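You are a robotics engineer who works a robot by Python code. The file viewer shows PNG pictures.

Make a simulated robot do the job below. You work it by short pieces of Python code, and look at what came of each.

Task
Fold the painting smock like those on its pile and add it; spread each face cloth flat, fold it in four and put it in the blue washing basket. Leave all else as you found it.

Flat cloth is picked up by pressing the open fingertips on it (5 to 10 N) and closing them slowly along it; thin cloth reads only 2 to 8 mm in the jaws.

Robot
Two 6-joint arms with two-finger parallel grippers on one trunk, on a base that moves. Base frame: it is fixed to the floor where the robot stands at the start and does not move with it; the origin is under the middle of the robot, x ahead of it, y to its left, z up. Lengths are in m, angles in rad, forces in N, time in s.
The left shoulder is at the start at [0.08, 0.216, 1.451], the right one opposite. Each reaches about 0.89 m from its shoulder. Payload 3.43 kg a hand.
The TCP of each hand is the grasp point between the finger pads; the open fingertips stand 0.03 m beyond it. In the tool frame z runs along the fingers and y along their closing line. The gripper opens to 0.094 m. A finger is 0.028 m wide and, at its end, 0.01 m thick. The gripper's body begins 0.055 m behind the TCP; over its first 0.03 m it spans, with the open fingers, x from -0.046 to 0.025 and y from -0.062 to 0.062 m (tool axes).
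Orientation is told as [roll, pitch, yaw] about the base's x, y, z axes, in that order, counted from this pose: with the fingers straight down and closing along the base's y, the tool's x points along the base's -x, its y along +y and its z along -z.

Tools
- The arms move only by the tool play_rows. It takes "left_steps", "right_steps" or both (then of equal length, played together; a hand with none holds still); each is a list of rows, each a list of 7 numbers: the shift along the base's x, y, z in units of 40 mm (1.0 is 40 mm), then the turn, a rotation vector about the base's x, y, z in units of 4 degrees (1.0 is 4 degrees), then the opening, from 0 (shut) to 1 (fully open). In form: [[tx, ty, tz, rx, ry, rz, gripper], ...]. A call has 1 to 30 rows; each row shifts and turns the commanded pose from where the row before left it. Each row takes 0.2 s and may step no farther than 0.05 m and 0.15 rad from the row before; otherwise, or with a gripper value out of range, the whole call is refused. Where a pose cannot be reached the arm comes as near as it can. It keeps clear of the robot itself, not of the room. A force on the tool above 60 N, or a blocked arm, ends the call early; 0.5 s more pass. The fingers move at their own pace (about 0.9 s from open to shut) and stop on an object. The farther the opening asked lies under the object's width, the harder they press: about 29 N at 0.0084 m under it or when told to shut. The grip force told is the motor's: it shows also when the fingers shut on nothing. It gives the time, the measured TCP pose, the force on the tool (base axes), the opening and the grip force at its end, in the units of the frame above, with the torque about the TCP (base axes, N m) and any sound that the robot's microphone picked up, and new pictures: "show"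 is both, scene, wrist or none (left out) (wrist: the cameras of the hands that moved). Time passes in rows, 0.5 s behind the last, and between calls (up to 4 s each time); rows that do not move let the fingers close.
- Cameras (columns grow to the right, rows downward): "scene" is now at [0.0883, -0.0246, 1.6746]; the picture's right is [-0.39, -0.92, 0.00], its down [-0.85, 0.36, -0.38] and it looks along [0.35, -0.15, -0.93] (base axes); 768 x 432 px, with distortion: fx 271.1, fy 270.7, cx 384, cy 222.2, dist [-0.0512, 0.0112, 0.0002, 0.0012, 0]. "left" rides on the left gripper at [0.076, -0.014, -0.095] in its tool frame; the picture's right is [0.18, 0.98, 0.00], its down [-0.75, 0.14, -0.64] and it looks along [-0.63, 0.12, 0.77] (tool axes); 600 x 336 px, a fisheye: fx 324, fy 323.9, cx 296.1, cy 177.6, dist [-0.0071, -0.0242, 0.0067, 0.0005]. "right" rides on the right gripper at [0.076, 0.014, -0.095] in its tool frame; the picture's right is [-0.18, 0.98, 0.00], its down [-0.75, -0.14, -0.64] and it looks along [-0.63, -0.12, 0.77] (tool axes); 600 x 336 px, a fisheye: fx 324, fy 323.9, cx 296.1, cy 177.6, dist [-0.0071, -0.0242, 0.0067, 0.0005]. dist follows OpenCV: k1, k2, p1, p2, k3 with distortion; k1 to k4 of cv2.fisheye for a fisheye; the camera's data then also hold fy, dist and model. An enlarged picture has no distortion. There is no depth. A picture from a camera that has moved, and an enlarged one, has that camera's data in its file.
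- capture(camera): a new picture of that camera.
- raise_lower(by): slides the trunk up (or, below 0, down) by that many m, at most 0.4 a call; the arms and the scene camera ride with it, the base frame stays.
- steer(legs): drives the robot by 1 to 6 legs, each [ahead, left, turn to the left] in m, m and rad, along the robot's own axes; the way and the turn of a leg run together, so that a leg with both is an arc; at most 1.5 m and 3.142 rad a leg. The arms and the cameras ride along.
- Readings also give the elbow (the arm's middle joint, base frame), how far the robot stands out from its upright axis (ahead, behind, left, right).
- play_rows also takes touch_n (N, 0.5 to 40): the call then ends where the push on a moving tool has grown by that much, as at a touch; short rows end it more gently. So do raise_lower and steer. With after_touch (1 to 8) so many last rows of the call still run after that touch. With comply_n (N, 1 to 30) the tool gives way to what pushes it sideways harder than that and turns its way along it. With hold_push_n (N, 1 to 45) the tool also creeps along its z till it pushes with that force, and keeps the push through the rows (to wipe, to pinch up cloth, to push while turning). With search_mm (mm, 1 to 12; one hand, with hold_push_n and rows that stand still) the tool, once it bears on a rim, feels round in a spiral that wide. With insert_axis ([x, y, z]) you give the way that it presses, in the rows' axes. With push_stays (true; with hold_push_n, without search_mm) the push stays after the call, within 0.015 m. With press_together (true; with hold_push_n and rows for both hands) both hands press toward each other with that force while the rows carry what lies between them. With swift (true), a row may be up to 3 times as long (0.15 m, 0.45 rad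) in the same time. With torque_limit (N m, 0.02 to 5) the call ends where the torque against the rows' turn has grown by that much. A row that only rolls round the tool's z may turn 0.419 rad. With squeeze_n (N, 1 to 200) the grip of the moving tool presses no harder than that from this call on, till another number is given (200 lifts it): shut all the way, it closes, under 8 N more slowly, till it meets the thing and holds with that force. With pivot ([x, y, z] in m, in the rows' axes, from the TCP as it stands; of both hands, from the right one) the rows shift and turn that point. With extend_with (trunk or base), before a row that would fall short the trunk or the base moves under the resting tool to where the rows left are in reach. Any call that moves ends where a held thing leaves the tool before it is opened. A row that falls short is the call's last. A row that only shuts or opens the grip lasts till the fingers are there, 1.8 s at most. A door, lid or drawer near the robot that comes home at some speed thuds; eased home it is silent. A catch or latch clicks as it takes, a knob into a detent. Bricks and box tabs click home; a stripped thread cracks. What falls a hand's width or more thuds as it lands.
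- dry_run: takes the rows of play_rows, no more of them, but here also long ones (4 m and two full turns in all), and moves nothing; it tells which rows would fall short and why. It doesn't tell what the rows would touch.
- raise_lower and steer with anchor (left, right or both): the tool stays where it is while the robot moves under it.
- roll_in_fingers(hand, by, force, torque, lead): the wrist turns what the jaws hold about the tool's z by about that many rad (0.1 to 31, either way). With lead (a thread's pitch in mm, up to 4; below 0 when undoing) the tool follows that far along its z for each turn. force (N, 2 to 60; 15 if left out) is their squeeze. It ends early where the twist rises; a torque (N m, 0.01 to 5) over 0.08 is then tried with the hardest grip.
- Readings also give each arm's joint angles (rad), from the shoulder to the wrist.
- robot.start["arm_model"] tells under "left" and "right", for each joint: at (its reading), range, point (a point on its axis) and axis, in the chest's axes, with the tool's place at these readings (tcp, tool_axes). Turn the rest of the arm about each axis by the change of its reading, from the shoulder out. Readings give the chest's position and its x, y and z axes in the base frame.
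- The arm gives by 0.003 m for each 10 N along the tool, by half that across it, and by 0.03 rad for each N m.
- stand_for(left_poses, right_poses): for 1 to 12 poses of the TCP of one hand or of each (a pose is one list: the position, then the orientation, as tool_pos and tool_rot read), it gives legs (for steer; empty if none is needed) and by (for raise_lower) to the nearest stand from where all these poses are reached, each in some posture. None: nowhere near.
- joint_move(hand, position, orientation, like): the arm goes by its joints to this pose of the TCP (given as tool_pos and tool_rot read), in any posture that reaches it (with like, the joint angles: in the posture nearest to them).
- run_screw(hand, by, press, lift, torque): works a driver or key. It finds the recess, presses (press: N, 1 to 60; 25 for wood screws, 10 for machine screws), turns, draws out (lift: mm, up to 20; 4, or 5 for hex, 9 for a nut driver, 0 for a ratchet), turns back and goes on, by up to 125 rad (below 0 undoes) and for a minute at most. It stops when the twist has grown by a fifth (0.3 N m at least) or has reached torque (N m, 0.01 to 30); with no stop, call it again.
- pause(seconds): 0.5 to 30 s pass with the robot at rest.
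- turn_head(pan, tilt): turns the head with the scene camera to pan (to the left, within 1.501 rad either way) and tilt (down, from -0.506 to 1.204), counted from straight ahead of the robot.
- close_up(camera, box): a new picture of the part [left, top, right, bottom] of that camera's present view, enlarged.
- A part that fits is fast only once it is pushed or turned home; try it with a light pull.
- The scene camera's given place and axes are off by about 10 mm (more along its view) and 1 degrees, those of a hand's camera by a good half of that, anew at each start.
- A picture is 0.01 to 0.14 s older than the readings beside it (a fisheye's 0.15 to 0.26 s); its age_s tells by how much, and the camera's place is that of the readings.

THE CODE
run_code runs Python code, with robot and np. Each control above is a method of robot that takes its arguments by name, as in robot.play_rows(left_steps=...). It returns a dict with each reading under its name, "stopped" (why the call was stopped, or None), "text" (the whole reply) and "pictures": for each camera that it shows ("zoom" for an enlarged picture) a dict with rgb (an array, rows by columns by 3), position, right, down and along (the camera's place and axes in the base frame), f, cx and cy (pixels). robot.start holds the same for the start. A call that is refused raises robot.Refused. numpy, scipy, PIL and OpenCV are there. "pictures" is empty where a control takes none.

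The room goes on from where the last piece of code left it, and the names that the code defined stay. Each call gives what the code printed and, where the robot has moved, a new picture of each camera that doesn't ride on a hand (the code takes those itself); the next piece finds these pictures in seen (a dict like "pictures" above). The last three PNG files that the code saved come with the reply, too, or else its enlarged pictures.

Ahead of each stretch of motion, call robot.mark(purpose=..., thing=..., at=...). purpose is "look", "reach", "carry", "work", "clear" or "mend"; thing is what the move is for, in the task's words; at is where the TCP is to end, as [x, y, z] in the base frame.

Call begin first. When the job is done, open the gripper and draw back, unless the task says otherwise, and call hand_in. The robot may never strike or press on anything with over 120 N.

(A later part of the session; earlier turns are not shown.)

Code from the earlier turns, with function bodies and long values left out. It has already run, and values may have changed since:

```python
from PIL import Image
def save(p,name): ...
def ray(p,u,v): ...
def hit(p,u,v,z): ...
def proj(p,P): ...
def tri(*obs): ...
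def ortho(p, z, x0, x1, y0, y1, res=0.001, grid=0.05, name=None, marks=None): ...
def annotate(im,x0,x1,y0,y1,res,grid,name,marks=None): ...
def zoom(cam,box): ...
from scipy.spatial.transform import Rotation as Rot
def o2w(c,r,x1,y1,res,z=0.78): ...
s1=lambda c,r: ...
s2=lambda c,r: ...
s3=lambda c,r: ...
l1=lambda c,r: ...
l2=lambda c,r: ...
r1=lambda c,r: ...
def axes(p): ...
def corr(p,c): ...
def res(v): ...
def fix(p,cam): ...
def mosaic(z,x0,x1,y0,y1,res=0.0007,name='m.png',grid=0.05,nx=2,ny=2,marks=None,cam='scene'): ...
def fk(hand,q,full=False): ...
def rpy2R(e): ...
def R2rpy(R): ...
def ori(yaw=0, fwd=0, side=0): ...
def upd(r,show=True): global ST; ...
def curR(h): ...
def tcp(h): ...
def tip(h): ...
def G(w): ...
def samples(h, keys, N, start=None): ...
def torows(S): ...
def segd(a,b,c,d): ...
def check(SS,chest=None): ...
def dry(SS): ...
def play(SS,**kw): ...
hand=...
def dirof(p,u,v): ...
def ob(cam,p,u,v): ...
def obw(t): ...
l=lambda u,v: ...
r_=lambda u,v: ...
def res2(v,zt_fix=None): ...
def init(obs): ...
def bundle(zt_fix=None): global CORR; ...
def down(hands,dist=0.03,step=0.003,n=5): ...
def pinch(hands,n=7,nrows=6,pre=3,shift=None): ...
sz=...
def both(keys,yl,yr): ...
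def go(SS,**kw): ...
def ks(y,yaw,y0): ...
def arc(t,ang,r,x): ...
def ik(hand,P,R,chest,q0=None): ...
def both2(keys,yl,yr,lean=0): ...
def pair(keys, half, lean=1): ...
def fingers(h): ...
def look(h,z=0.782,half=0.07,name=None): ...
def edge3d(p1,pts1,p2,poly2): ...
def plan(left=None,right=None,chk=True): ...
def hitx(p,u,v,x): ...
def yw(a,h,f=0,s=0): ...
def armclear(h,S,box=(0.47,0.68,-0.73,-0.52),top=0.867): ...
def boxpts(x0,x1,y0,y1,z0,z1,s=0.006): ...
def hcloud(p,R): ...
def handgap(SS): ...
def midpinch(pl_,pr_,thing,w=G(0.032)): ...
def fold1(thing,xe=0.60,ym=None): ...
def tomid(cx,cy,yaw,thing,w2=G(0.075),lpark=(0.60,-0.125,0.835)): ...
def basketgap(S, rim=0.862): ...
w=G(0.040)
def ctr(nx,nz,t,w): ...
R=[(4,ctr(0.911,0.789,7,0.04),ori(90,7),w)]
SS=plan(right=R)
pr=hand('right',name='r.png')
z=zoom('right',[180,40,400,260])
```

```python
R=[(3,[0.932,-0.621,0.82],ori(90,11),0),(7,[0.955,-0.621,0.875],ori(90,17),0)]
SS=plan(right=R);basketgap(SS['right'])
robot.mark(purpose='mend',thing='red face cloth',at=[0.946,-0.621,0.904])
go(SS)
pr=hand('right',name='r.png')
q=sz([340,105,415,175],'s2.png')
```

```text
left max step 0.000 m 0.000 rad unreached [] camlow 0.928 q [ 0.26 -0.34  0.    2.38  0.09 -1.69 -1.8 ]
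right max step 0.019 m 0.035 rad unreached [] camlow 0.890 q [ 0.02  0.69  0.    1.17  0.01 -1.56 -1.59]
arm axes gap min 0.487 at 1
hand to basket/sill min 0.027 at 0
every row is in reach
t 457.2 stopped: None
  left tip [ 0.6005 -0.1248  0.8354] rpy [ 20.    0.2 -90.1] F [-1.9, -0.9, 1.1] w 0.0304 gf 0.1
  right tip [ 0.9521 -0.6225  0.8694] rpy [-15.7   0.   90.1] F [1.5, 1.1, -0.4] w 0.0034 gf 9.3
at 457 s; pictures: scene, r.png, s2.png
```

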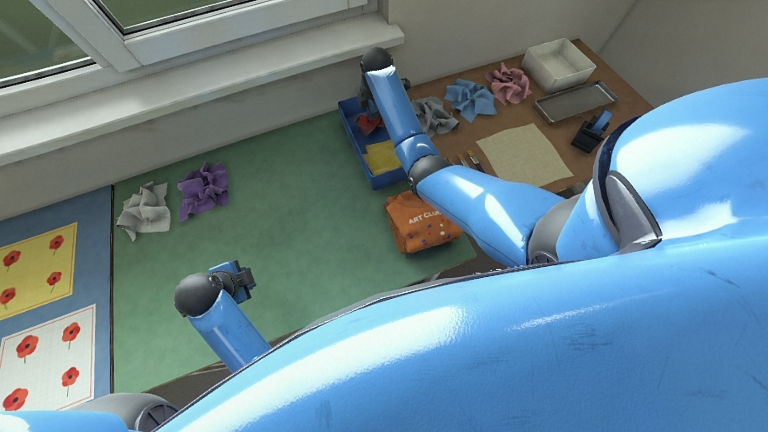

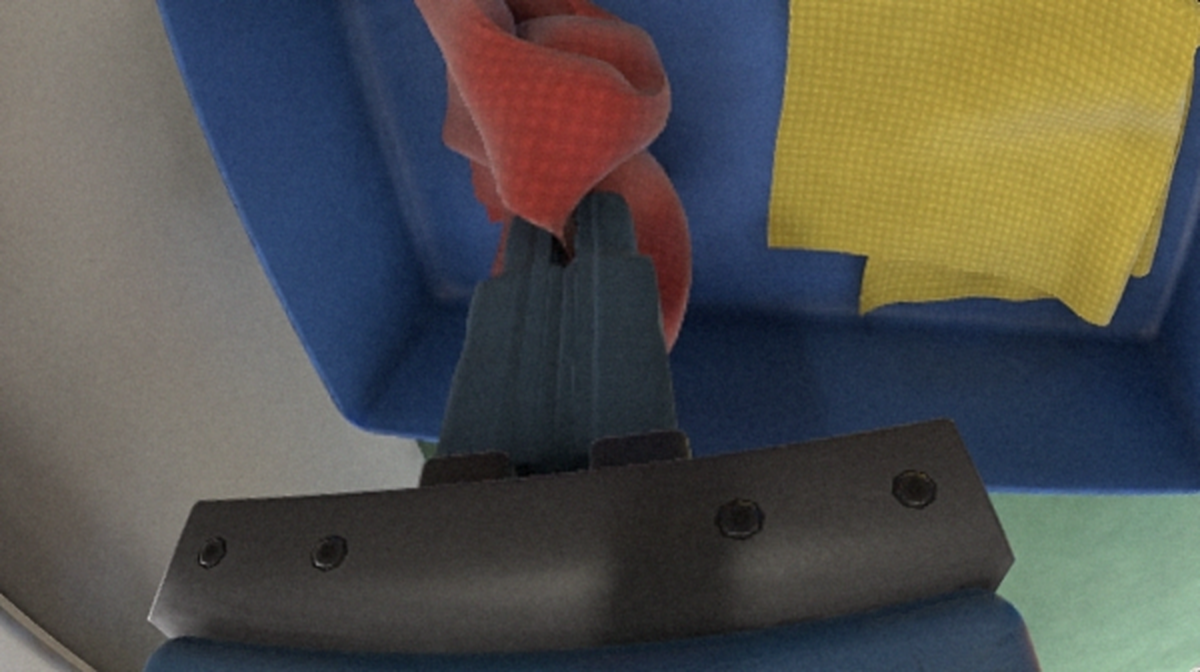

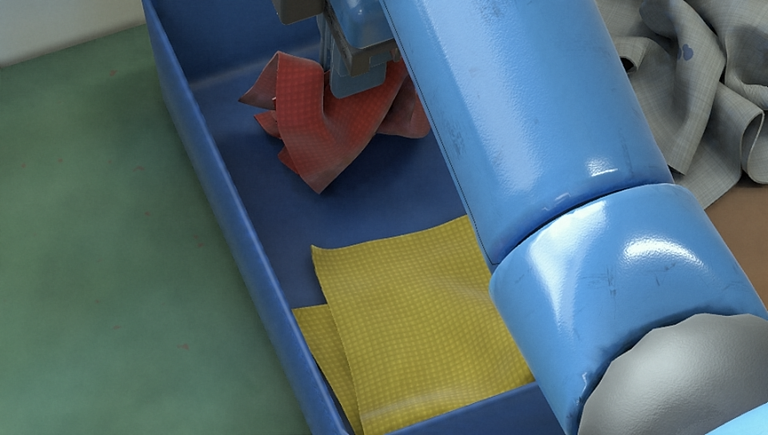

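```python
R=[(4,[0.955,-0.618,0.955],ori(90,22),0),(7,[0.945,-0.575,0.998],ori(88,27),0),(12,[0.93,-0.44,0.975],ori(70,24),0)]
SS=plan(right=R);basketgap(SS['right'])
robot.mark(purpose='mend',thing='red face cloth',at=[0.918,-0.44,1.002])
go(SS)
pr=hand('right',name='r.png')
z=zoom('right',[170,0,430,260]);Image.fromarray(z['rgb']).save('rz.png')
ps=fix(robot.capture(camera='scene')['pictures']['scene'],'scene')
uv=proj(ps,[tip('right')-[0,0,0.05]])[0]
q=sz([uv[0]-48,uv[1]-27,uv[0]+48,uv[1]+27],'s1.png')
```

```text
left max step 0.000 m 0.000 rad unreached [] camlow 0.928 q [ 0.26 -0.34  0.    2.38  0.09 -1.69 -1.81]
right max step 0.036 m 0.090 rad unreached [] camlow 0.965 q [-0.32  0.7   0.    1.45 -0.13 -1.74 -0.95]
arm axes gap min 0.398 at 12
hand to basket/sill min 0.061 at 0
every row is in reach
t 460.0 stopped: None
  left tip [ 0.6004 -0.1246  0.8354] rpy [ 20.    0.2 -90.1] F [-2.2, -0.9, 1.0] w 0.0304 gf 0.0
  right tip [ 0.9294 -0.439   0.9747] rpy [-23.   -7.9  71.4] F [2.9, -1.3, 1.4] w 0.0034 gf 9.1
at 461 s; pictures: scene, r.png, rz.png, s1.png
```

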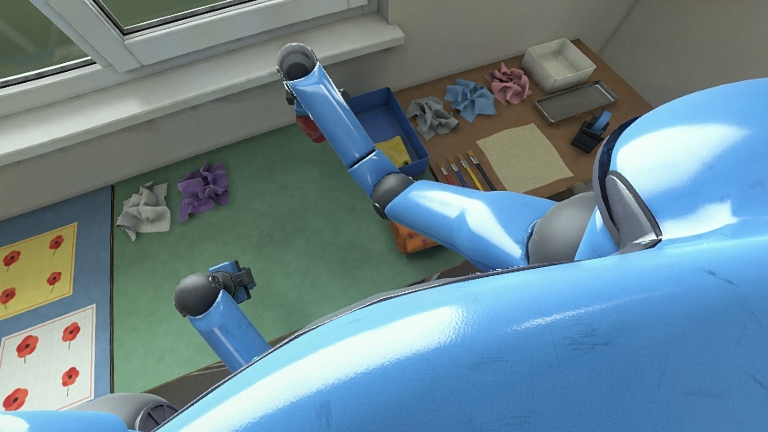

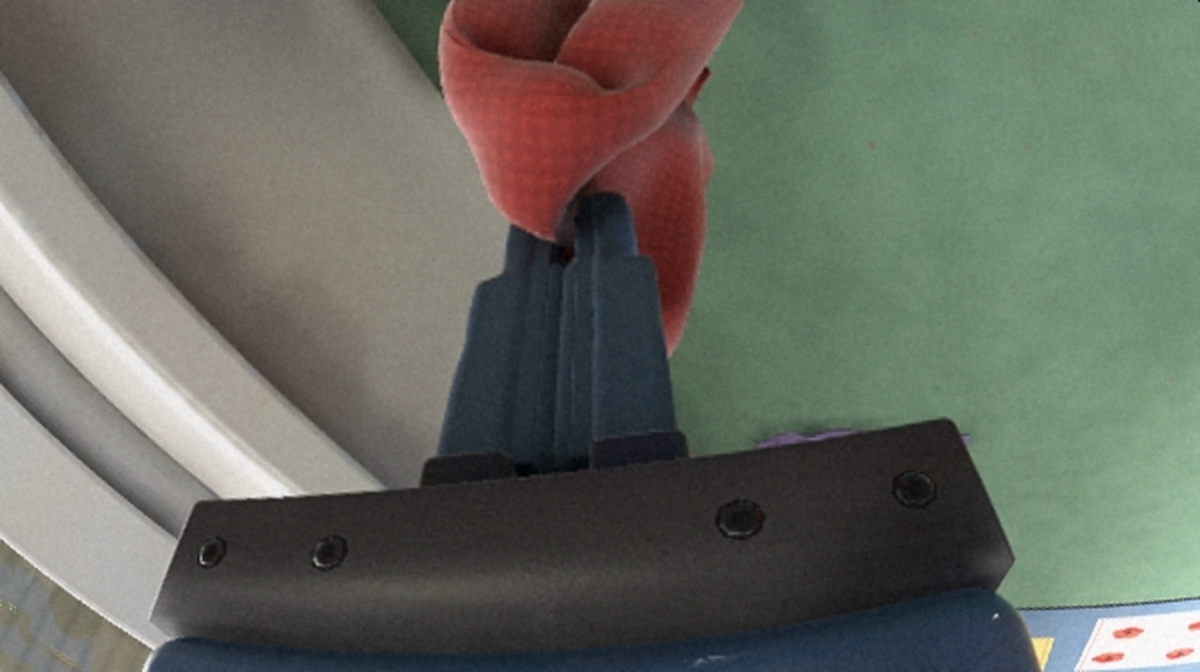

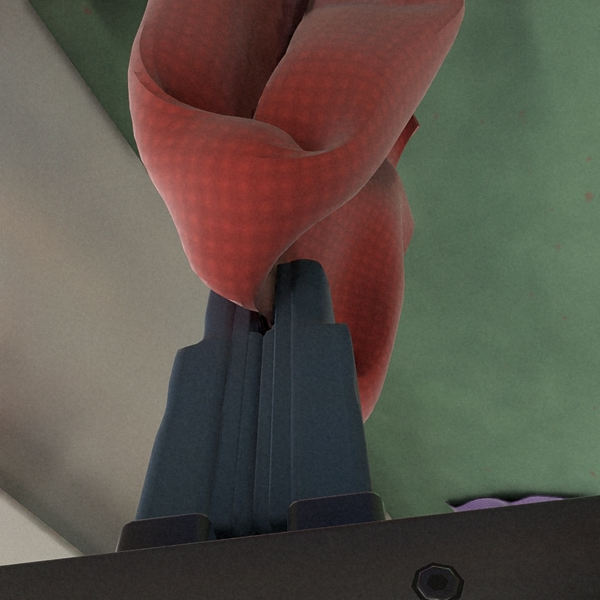

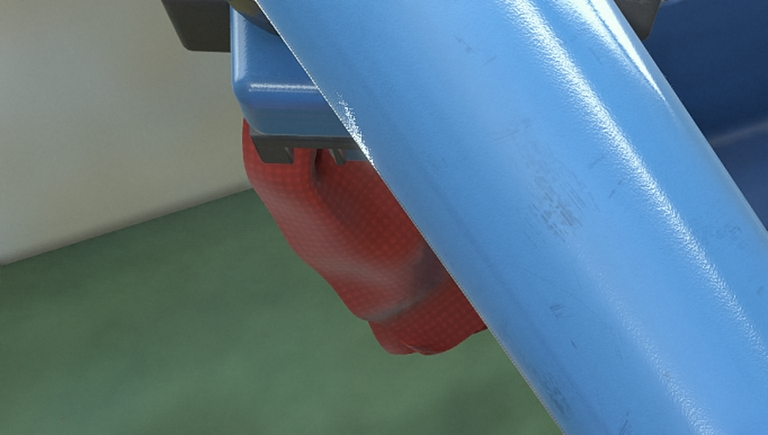

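```python
xc=0.966
R=[(5,[0.95,-0.44,0.962],ori(36,20),0),(10,[xc,-0.462,0.935],ori(0,15,5),0),(14,[xc,-0.535,0.917],ori(0,13,11),0),(17,[xc,-0.587,0.893],ori(0,11,13),0)]
SS=plan(right=R);basketgap(SS['right'])
S2=plan(right=R+[(20,[xc,-0.628,0.852],ori(0,10,13),0),(23,[xc,-0.657,0.815],ori(0,11,11),0),(25,[xc,-0.668,0.802],ori(0,11,9),0)]);dry(S2)
robot.mark(purpose='mend',thing='red face cloth',at=[0.96,-0.594,0.922])
go(SS)
pr=hand('right',name='r.png')
q=sz([320,90,400,160],'s2.png')
```

```text
left max step 0.000 m 0.000 rad unreached [] camlow 0.928 q [ 0.26 -0.34  0.    2.38  0.09 -1.69 -1.81]
right max step 0.024 m 0.140 rad unreached [] camlow 0.973 q [ 0.05  0.82  0.    0.97  0.23 -1.61 -0.02]
arm axes gap min 0.397 at 0
hand to basket/sill min 0.036 at 20
left max step 0.000 m 0.000 rad unreached [] camlow 0.928 q [ 0.26 -0.34  0.    2.38  0.09 -1.69 -1.81]
right max step 0.021 m 0.140 rad unreached [] camlow 0.884 q [ 0.15  0.88  0.    0.58  0.19 -1.3  -0.19]
arm axes gap min 0.397 at 0
every row is in reach
every row is in reach
t 465.6 stopped: None
  left tip [ 0.6004 -0.1246  0.8353] rpy [ 20.    0.2 -90.1] F [-1.9, -1.0, 1.1] w 0.0304 gf 0.1
  right tip [ 0.9661 -0.5872  0.8931] rpy [ 13.2 -10.9  -1.5] F [1.8, 1.8, 3.1] w 0.0034 gf 9.5
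at 466 s; pictures: scene, r.png, s2.png
```

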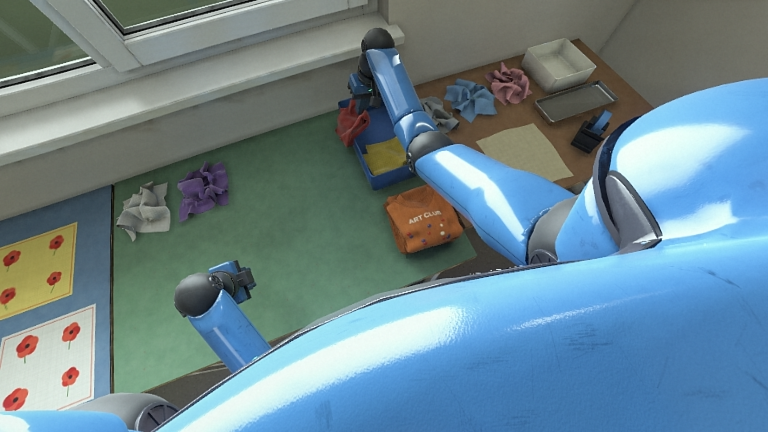

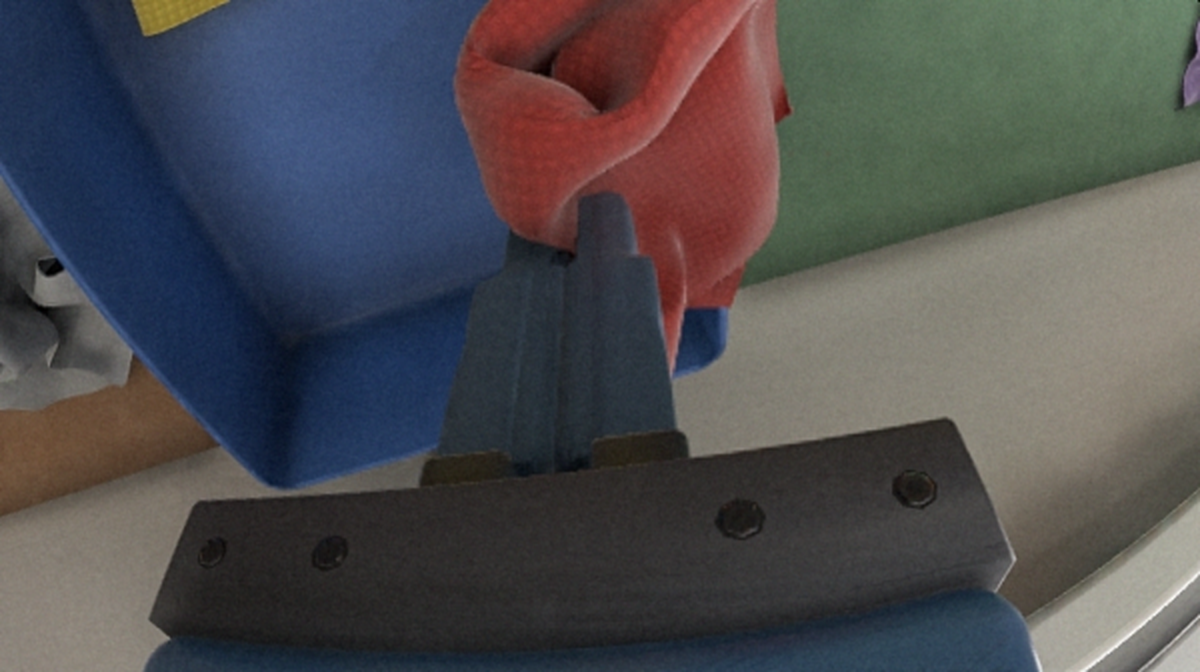

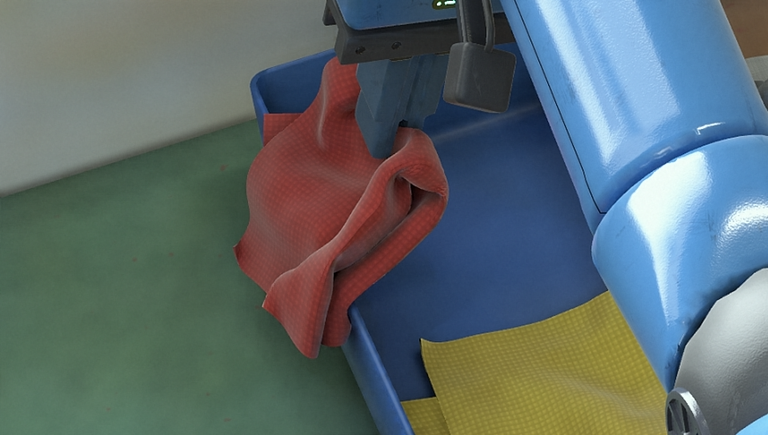

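```python
R=[(3,[0.96,-0.53,0.925],ori(0,13,8),0),(7,[0.93,-0.42,0.932],ori(0,14,2),0),(11,[0.875,-0.345,0.905],ori(0,11,0),0),(14,[0.83,-0.335,0.878],ori(0,9,0),0)]
SS=plan(right=R);basketgap(SS['right']);handgap(SS)
robot.mark(purpose='mend',thing='red face cloth',at=[0.825,-0.335,0.908])
go(SS)
pr=hand('right',name='r.png')
ps=fix(robot.capture(camera='scene')['pictures']['scene'],'scene')
uv=proj(ps,[tip('right')-[0,0,0.05]])[0]
q=sz([uv[0]-48,uv[1]-27,uv[0]+48,uv[1]+27],'s1.png')
pl=hand('left',name='l.png')
```

```text
left max step 0.000 m 0.000 rad unreached [] camlow 0.928 q [ 0.26 -0.34  0.    2.38  0.09 -1.69 -1.81]
right max step 0.032 m 0.039 rad unreached [] camlow 0.965 q [-0.52  0.63  0.    1.31 -0.08 -1.8   0.5 ]
arm axes gap min 0.317 at 14
hand to basket/sill min 0.037 at 0
hand gap min 0.162 at 14
every row is in reach
t 468.9 stopped: None
  left tip [ 0.6004 -0.1247  0.8354] rpy [ 20.    0.2 -90.1] F [-1.8, -1.2, 1.2] w 0.0304 gf 0.1
  right tip [ 0.8301 -0.3353  0.8782] rpy [-0.1 -9.1  0.3] F [0.5, 1.4, 2.2] w 0.0034 gf 9.6
at 469 s; pictures: scene, r.png, s1.png, l.png
```

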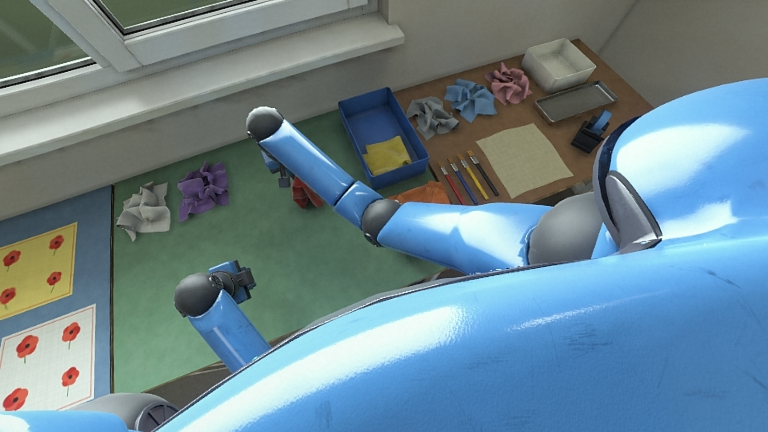

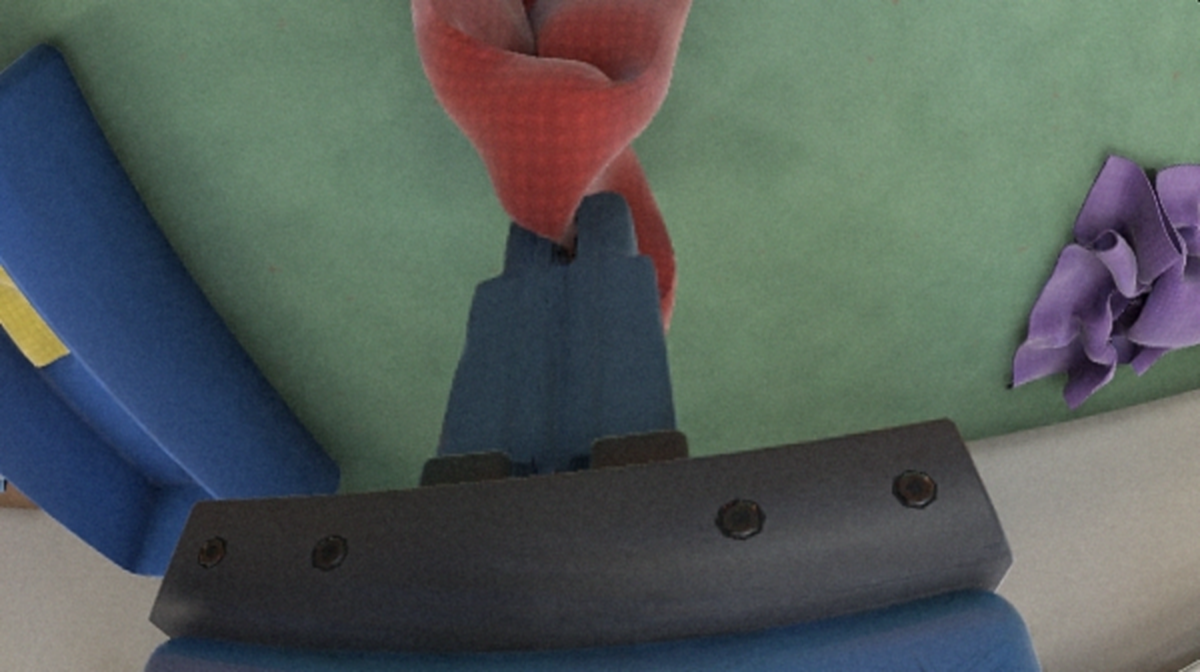

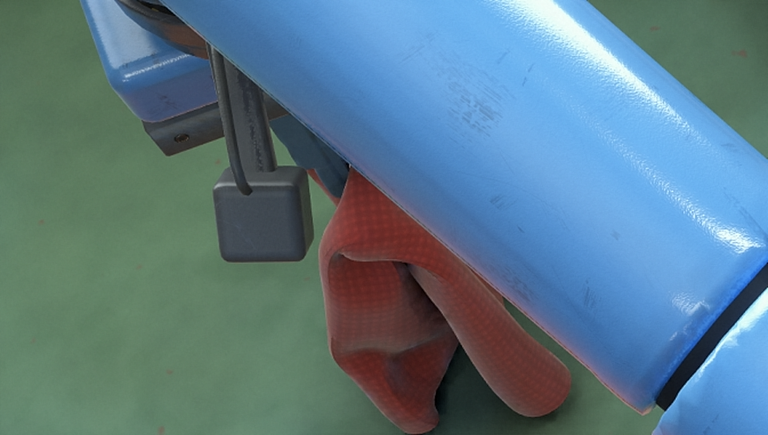

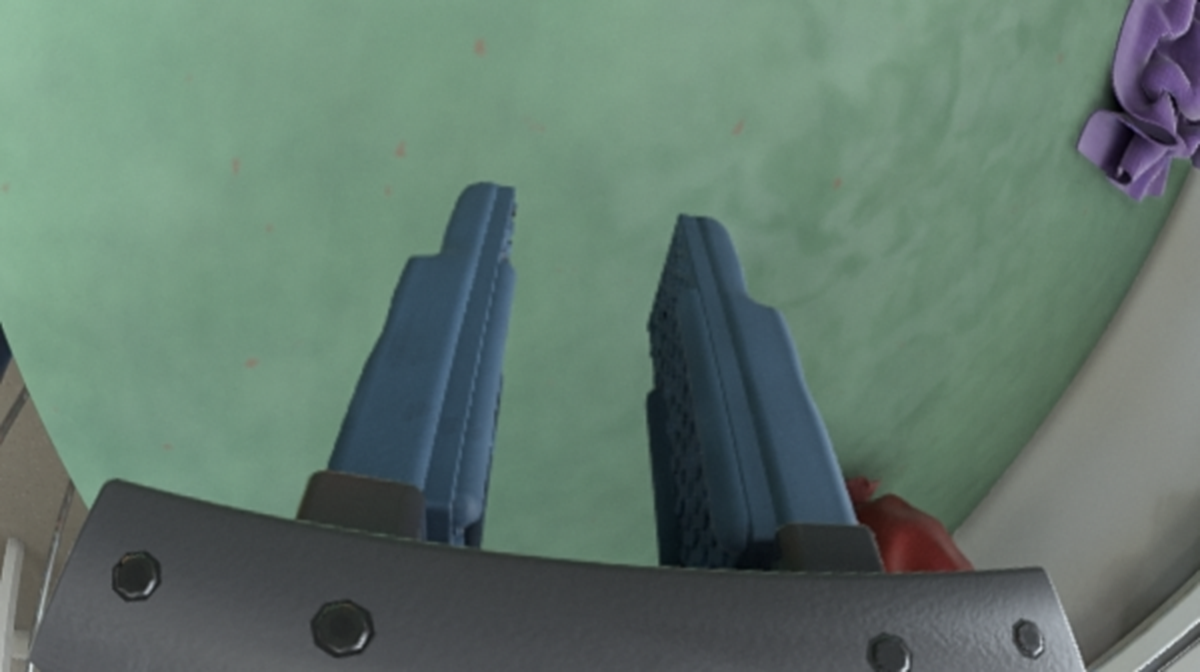

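```python
q=sz([275,160,345,220],'s1.png')
for uv in [(400,330),(300,380)]: pass
im,zz=mosaic(0.785,0.72,0.96,-0.44,-0.22,0.0003,'m.png',grid=0.02)
z=zoom('left',[400,200,520,300]);Image.fromarray(z['rgb']).save('lz.png')
```

```text
at 469 s; pictures: s1.png, m.png, lz.png
```

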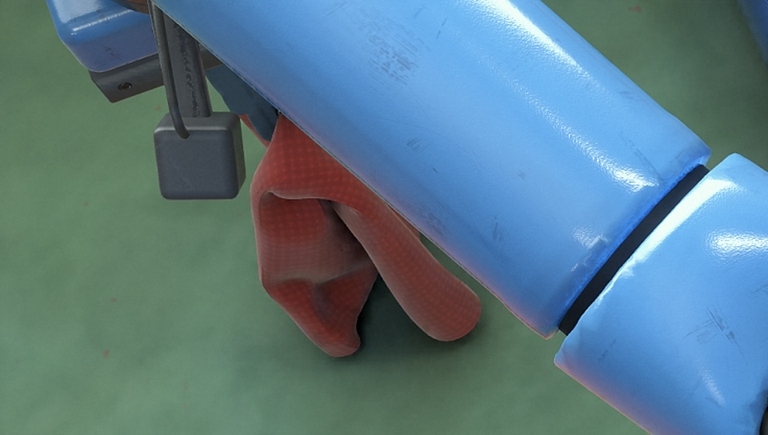

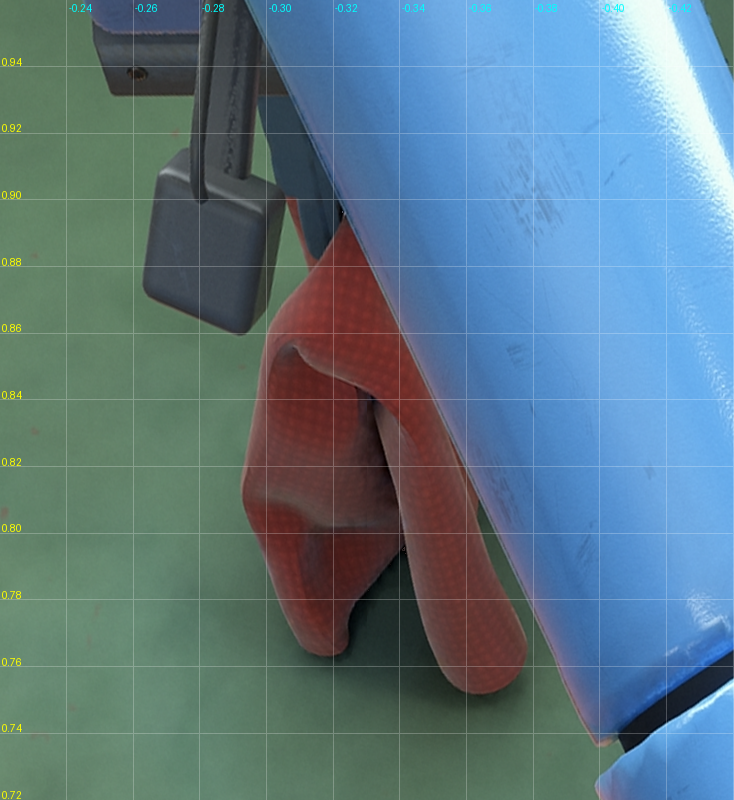

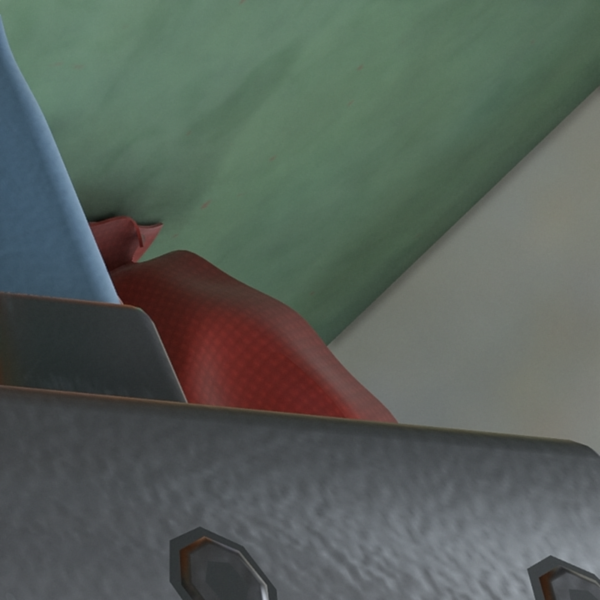

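```python
w=G(0.03)
R=[(3,[0.848,-0.338,0.842],ori(0,8),0),(6,[0.866,-0.340,0.803],ori(0,6),0),(9,[0.868,-0.341,0.806],ori(0,7),w),(12,[0.866,-0.355,0.86],ori(4,11),w),(18,[0.80,-0.45,0.868],ori(40,14,8),G(0.036))]
SS=plan(right=R);basketgap(SS['right']);handgap(SS)
robot.mark(purpose='mend',thing='red face cloth',at=[0.793,-0.454,0.897])
go(SS)
pr=hand('right',name='r.png')
im,zz=mosaic(0.787,0.70,0.98,-0.46,-0.20,0.0003,'m.png',grid=0.02)
```

```text
left max step 0.000 m 0.000 rad unreached [] camlow 0.928 q [ 0.26 -0.34  0.    2.38  0.09 -1.69 -1.81]
right max step 0.028 m 0.147 rad unreached [] camlow 0.894 q [-0.29  0.33  0.    1.75  0.06 -1.81 -0.38]
arm axes gap min 0.317 at 0
hand to basket/sill min 0.058 at 18
hand gap min 0.162 at 0
every row is in reach
t 473.3 stopped: None
  left tip [ 0.6004 -0.1247  0.8354] rpy [ 20.    0.2 -90.1] F [-2.0, -1.1, 1.1] w 0.0304 gf 0.1
  right tip [ 0.8    -0.4495  0.8683] rpy [ -2.8 -15.9  40.5] F [1.7, 1.0, 1.5] w 0.0343 gf 0.0
at 473 s; pictures: scene, r.png, m.png
```

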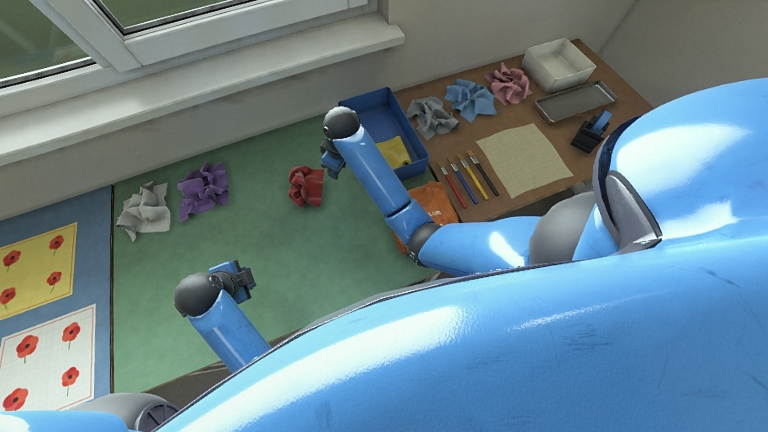

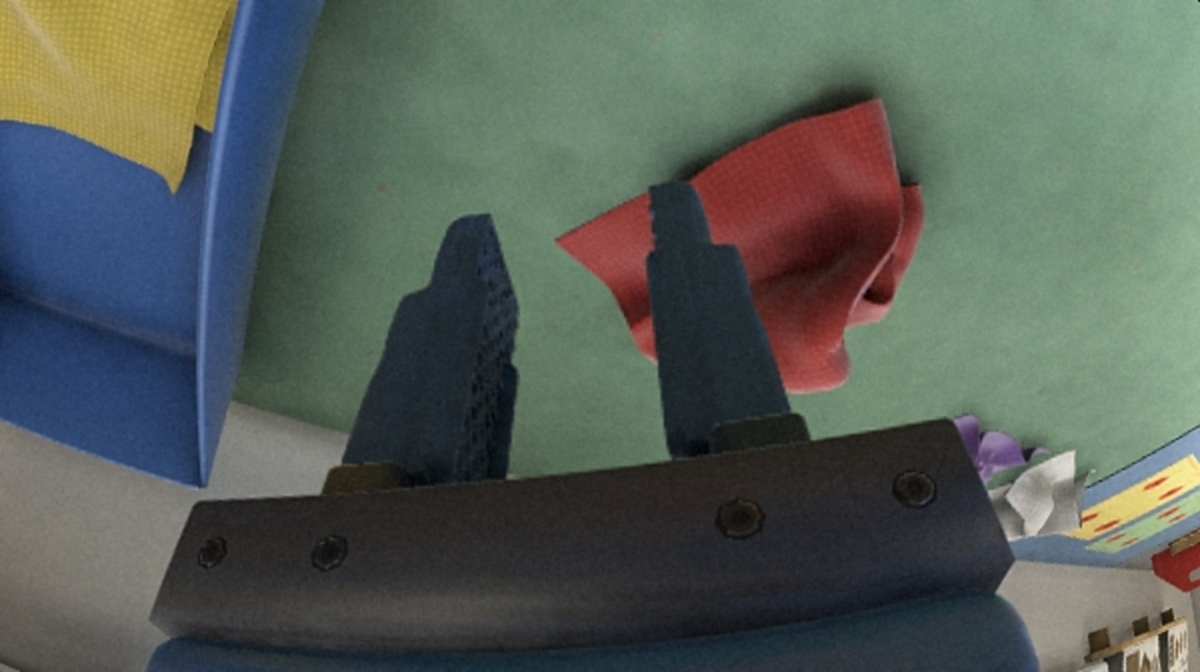

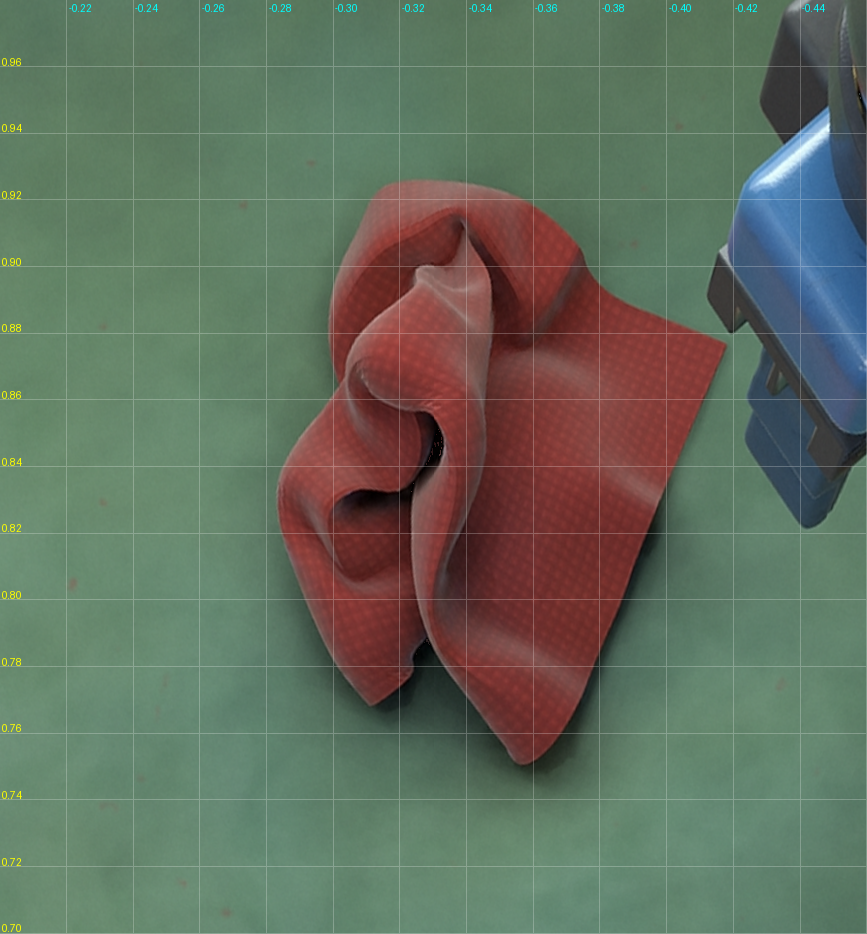

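```python
PR=fix(pr,'right')
q=sz([280,160,340,215],'s1.png')
ortho(PR,0.787,0.72,0.90,-0.44,-0.28,0.0003,0.01,'or.png')
c=q['position']
def sc3(x,y,z0=0.787):
    uv=proj(q,[[x,y,z0]])[0];return (q,*uv)
print('M2',tri(sc3(0.7505,-0.357),(PR,881/2,99/2)),'M1',tri(sc3(0.768,-0.311),(PR,920/2,186/2)),'corner',tri(sc3(0.877,-0.418),(PR,556/2,239/2)))
print('fold',tri(sc3(0.785,-0.332),(PR,902/2,200/2)))
```

```text
M2 (array([ 0.7519, -0.3565,  0.7866]), [0.0011, 0.0011]) M1 (array([ 0.77  , -0.3105,  0.7864]), [0.0014, 0.0014]) corner (array([ 0.877 , -0.4178,  0.786 ]), [0.0007, 0.0007])
fold (array([ 0.7713, -0.3346,  0.8098]), [0.0004, 0.0004])
at 473 s; pictures: s1.png, or.png
```

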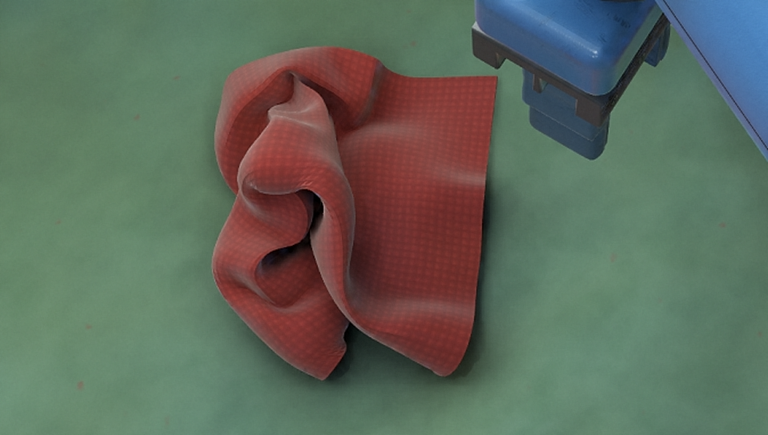

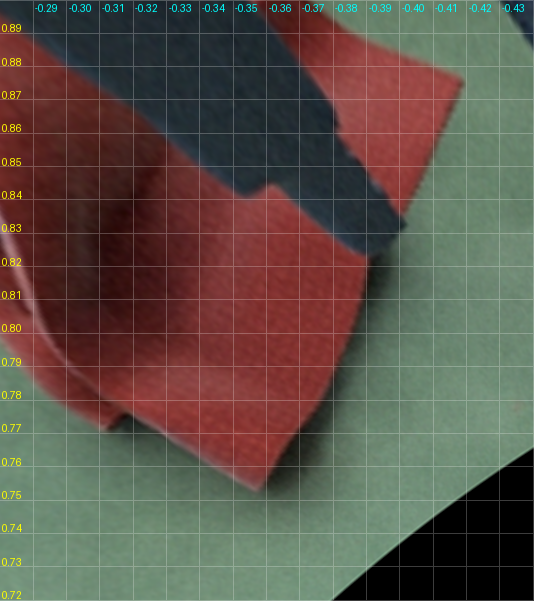

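```python
def yo(yaw,f=0,s=0):
    # yaw about z, with lean f toward the closing direction "far" side (as for yaw 90: +x) and s along the pad (as for yaw 90: +y)
    return Rot.from_euler('z',yaw-90,degrees=True).as_matrix()@ori(90,f,s)
w=G(0.034)
R=[(4,[0.772,-0.375,0.84],ori(47,9,2),w),(7,[0.769,-0.353,0.808],yo(49,4),w),(9,[0.770,-0.3525,0.786],yo(49,2),w)]
SS=plan(right=R);handgap(SS)
robot.mark(purpose='mend',thing='red face cloth',at=[0.77,-0.3525,0.813])
go(SS)
pr=hand('right',name='r0.png')
r=pinch(['right'],n=7,nrows=5,pre=2)
pr=hand('right',name='r.png')
q=sz([280,160,340,215],'s1.png')
```

```text
left max step 0.000 m 0.000 rad unreached [] camlow 0.928 q [ 0.26 -0.34  0.    2.38  0.09 -1.69 -1.81]
right max step 0.029 m 0.062 rad unreached [] camlow 0.886 q [-0.53  0.49  0.    1.26 -0.03 -1.74 -0.33]
arm axes gap min 0.294 at 7
hand gap min 0.156 at 7
every row is in reach
t 475.7 stopped: None
  left tip [ 0.6003 -0.1246  0.8354] rpy [ 20.    0.2 -90.1] F [-2.0, -0.9, 1.2] w 0.0304 gf 0.1
  right tip [ 0.7701 -0.3525  0.7863] rpy [-2.   0.1 48.8] F [1.2, 1.5, 0.9] w 0.0343 gf 0.1
t 479.2 stopped: None
  left tip [ 0.6    -0.1247  0.8356] rpy [ 20.    0.2 -90.1] F [-1.9, -1.1, 1.2] w 0.0304 gf 0.0
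  right tip [ 0.7698 -0.3526  0.7832] rpy [-2.1 -0.1 48.8] F [0.1, 1.9, 6.8] w 0.0026 gf 27.2
at 479 s; pictures: scene, r0.png, r.png, s1.png
```

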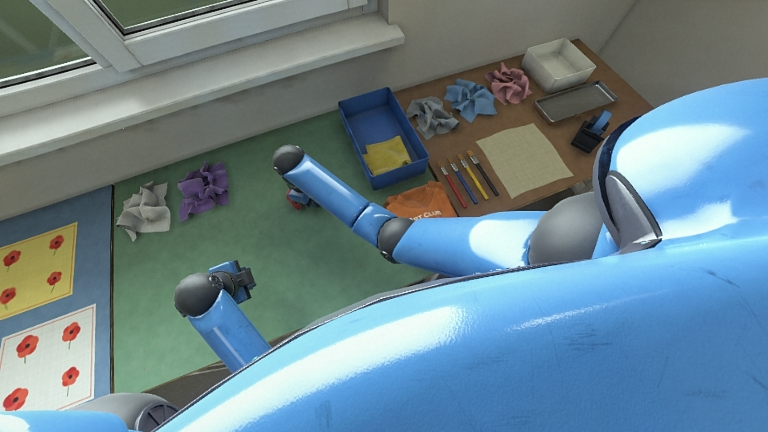

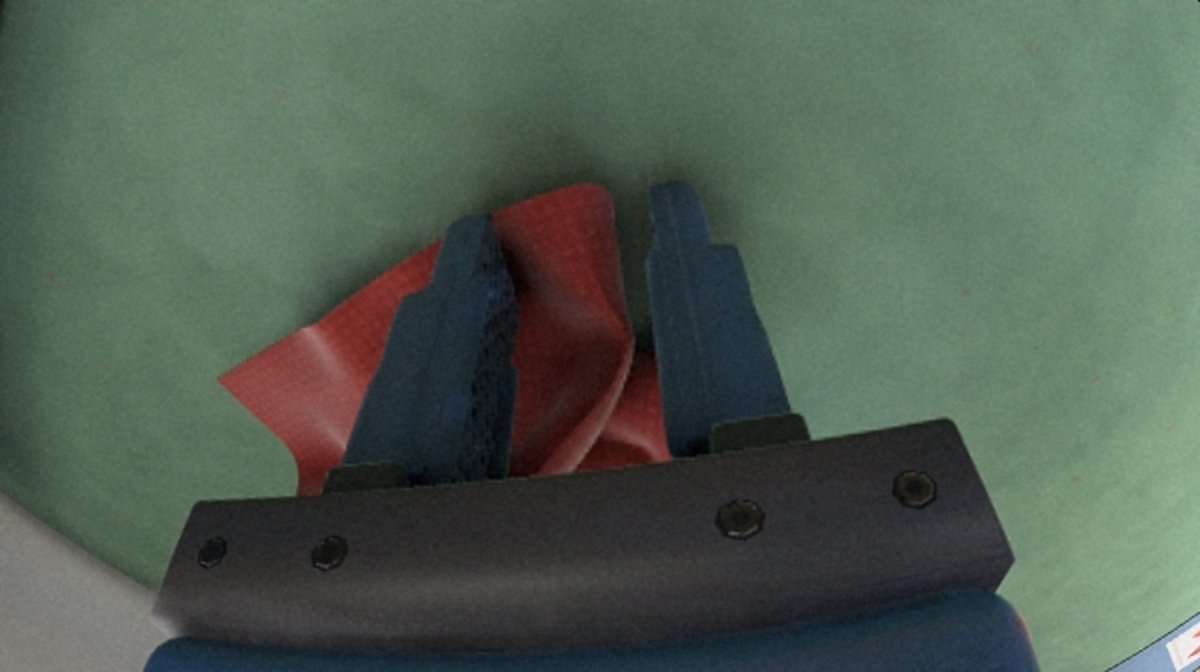

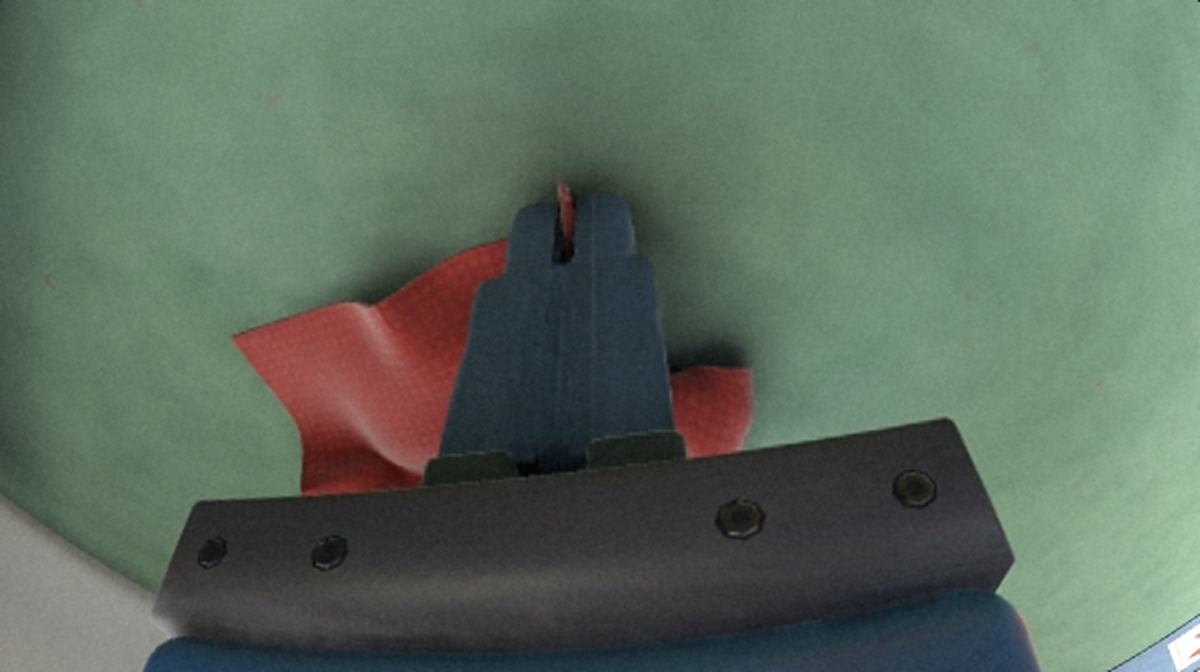

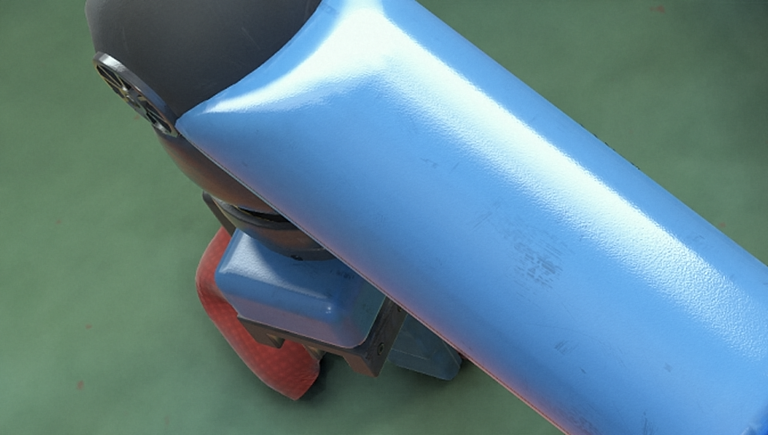

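```python
w=G(0.034)
R=[(3,[0.772,-0.365,0.805],ori(54,5,2),0),(10,[0.80,-0.455,0.815],ori(85,8,10),0)]
L=[(6,[0.66,-0.17,0.84],ori(-56,16),w),(17,[0.765,-0.29,0.826],ori(10,6,-2),w)]
SS=plan(left=L,right=R);handgap(SS);basketgap(SS['right'])
robot.mark(purpose='mend',thing='red face cloth',at=[0.762,-0.289,0.856])
go(SS)
pl=hand('left',name='l.png');pr=hand('right',name='r.png')
PL=fix(pl,'left');ortho(PL,0.786,0.72,0.90,-0.42,-0.24,0.0003,0.01,'ol.png',marks=fingers('left'))
```

```text
left max step 0.020 m 0.141 rad unreached [] camlow 0.918 q [-0.23  0.28  0.    1.72  0.01 -1.88  0.41]
right max step 0.019 m 0.107 rad unreached [] camlow 0.883 q [-0.25  0.35  0.    1.57  0.14 -1.73 -1.2 ]
arm axes gap min 0.186 at 17
hand gap min 0.067 at 17
hand to basket/sill min 0.033 at 10
every row is in reach
t 482.9 stopped: None
  left tip [ 0.7656 -0.2897  0.8255] rpy [-2.9 -5.5 10.1] F [0.3, 1.1, 1.7] w 0.0333 gf 0.0
  right tip [ 0.8001 -0.4547  0.8129] rpy [ -7.1 -10.3  85.6] F [1.2, 1.8, 1.1] w 0.0026 gf 27.2
at 483 s; pictures: scene, l.png, r.png, ol.png
```

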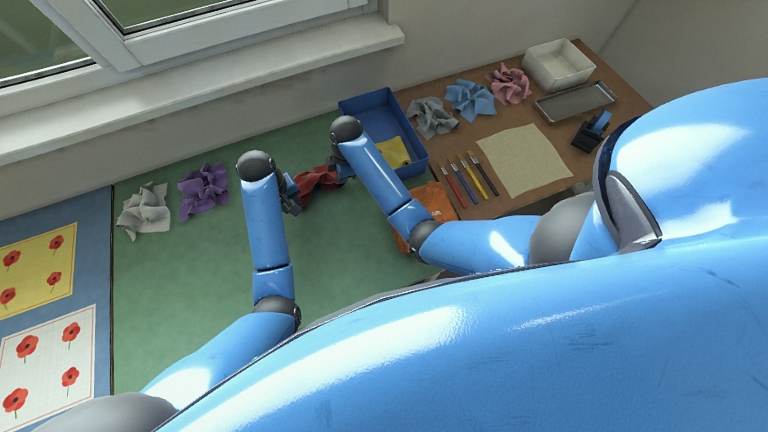

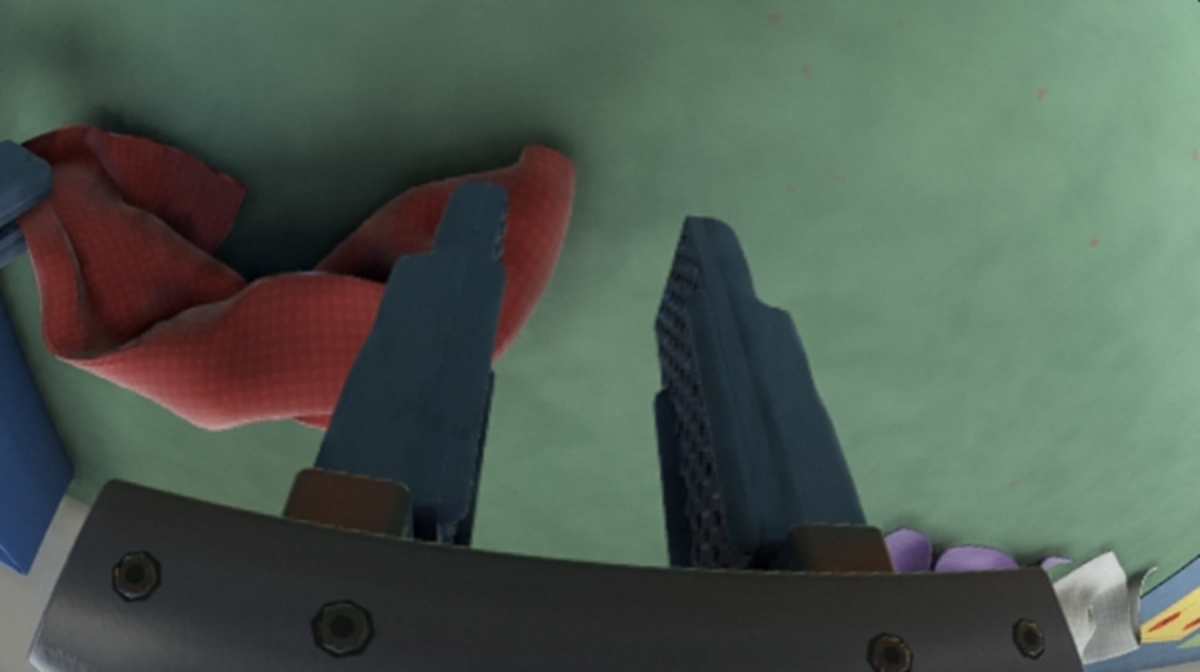

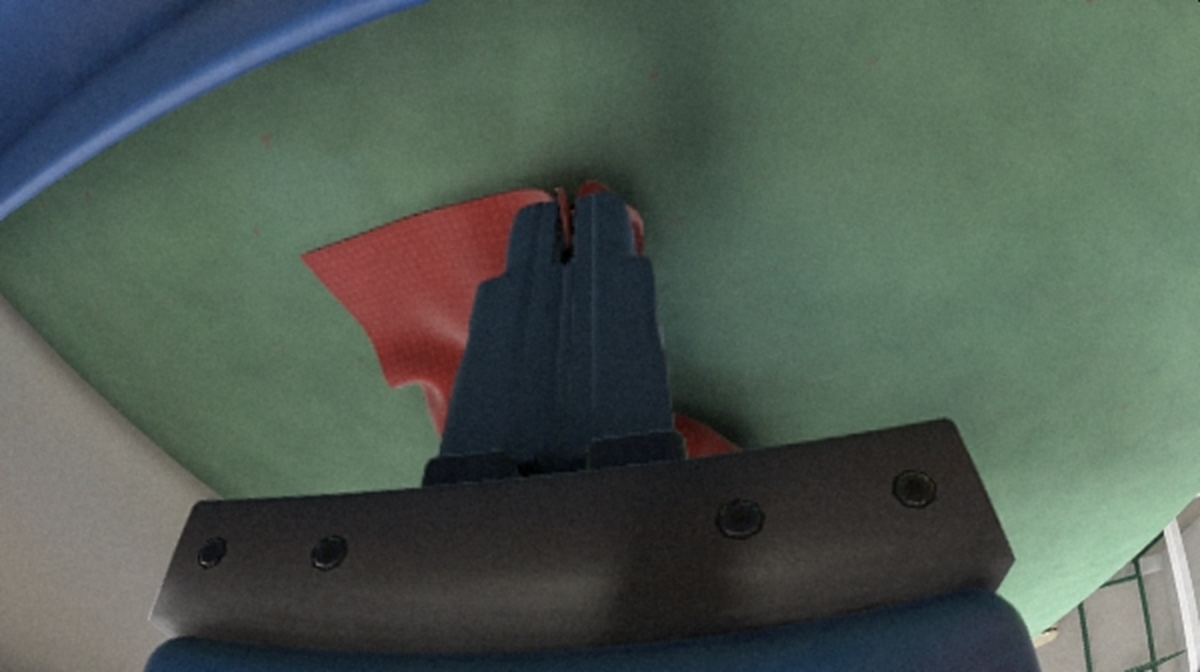

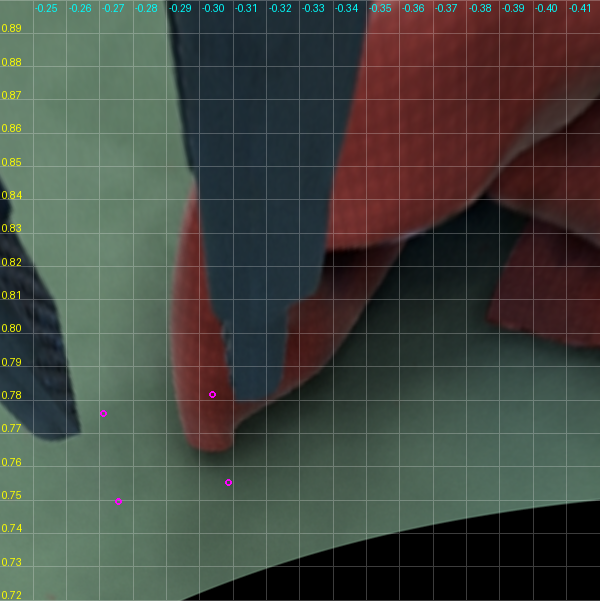

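```python
z=zoom('left',[150,40,330,220]);Image.fromarray(z['rgb']).save('lz.png');ZL=fix(z,'left')
q=sz([280,160,340,215],'s1.png')
```

```text
at 483 s; pictures: lz.png, s1.png
```

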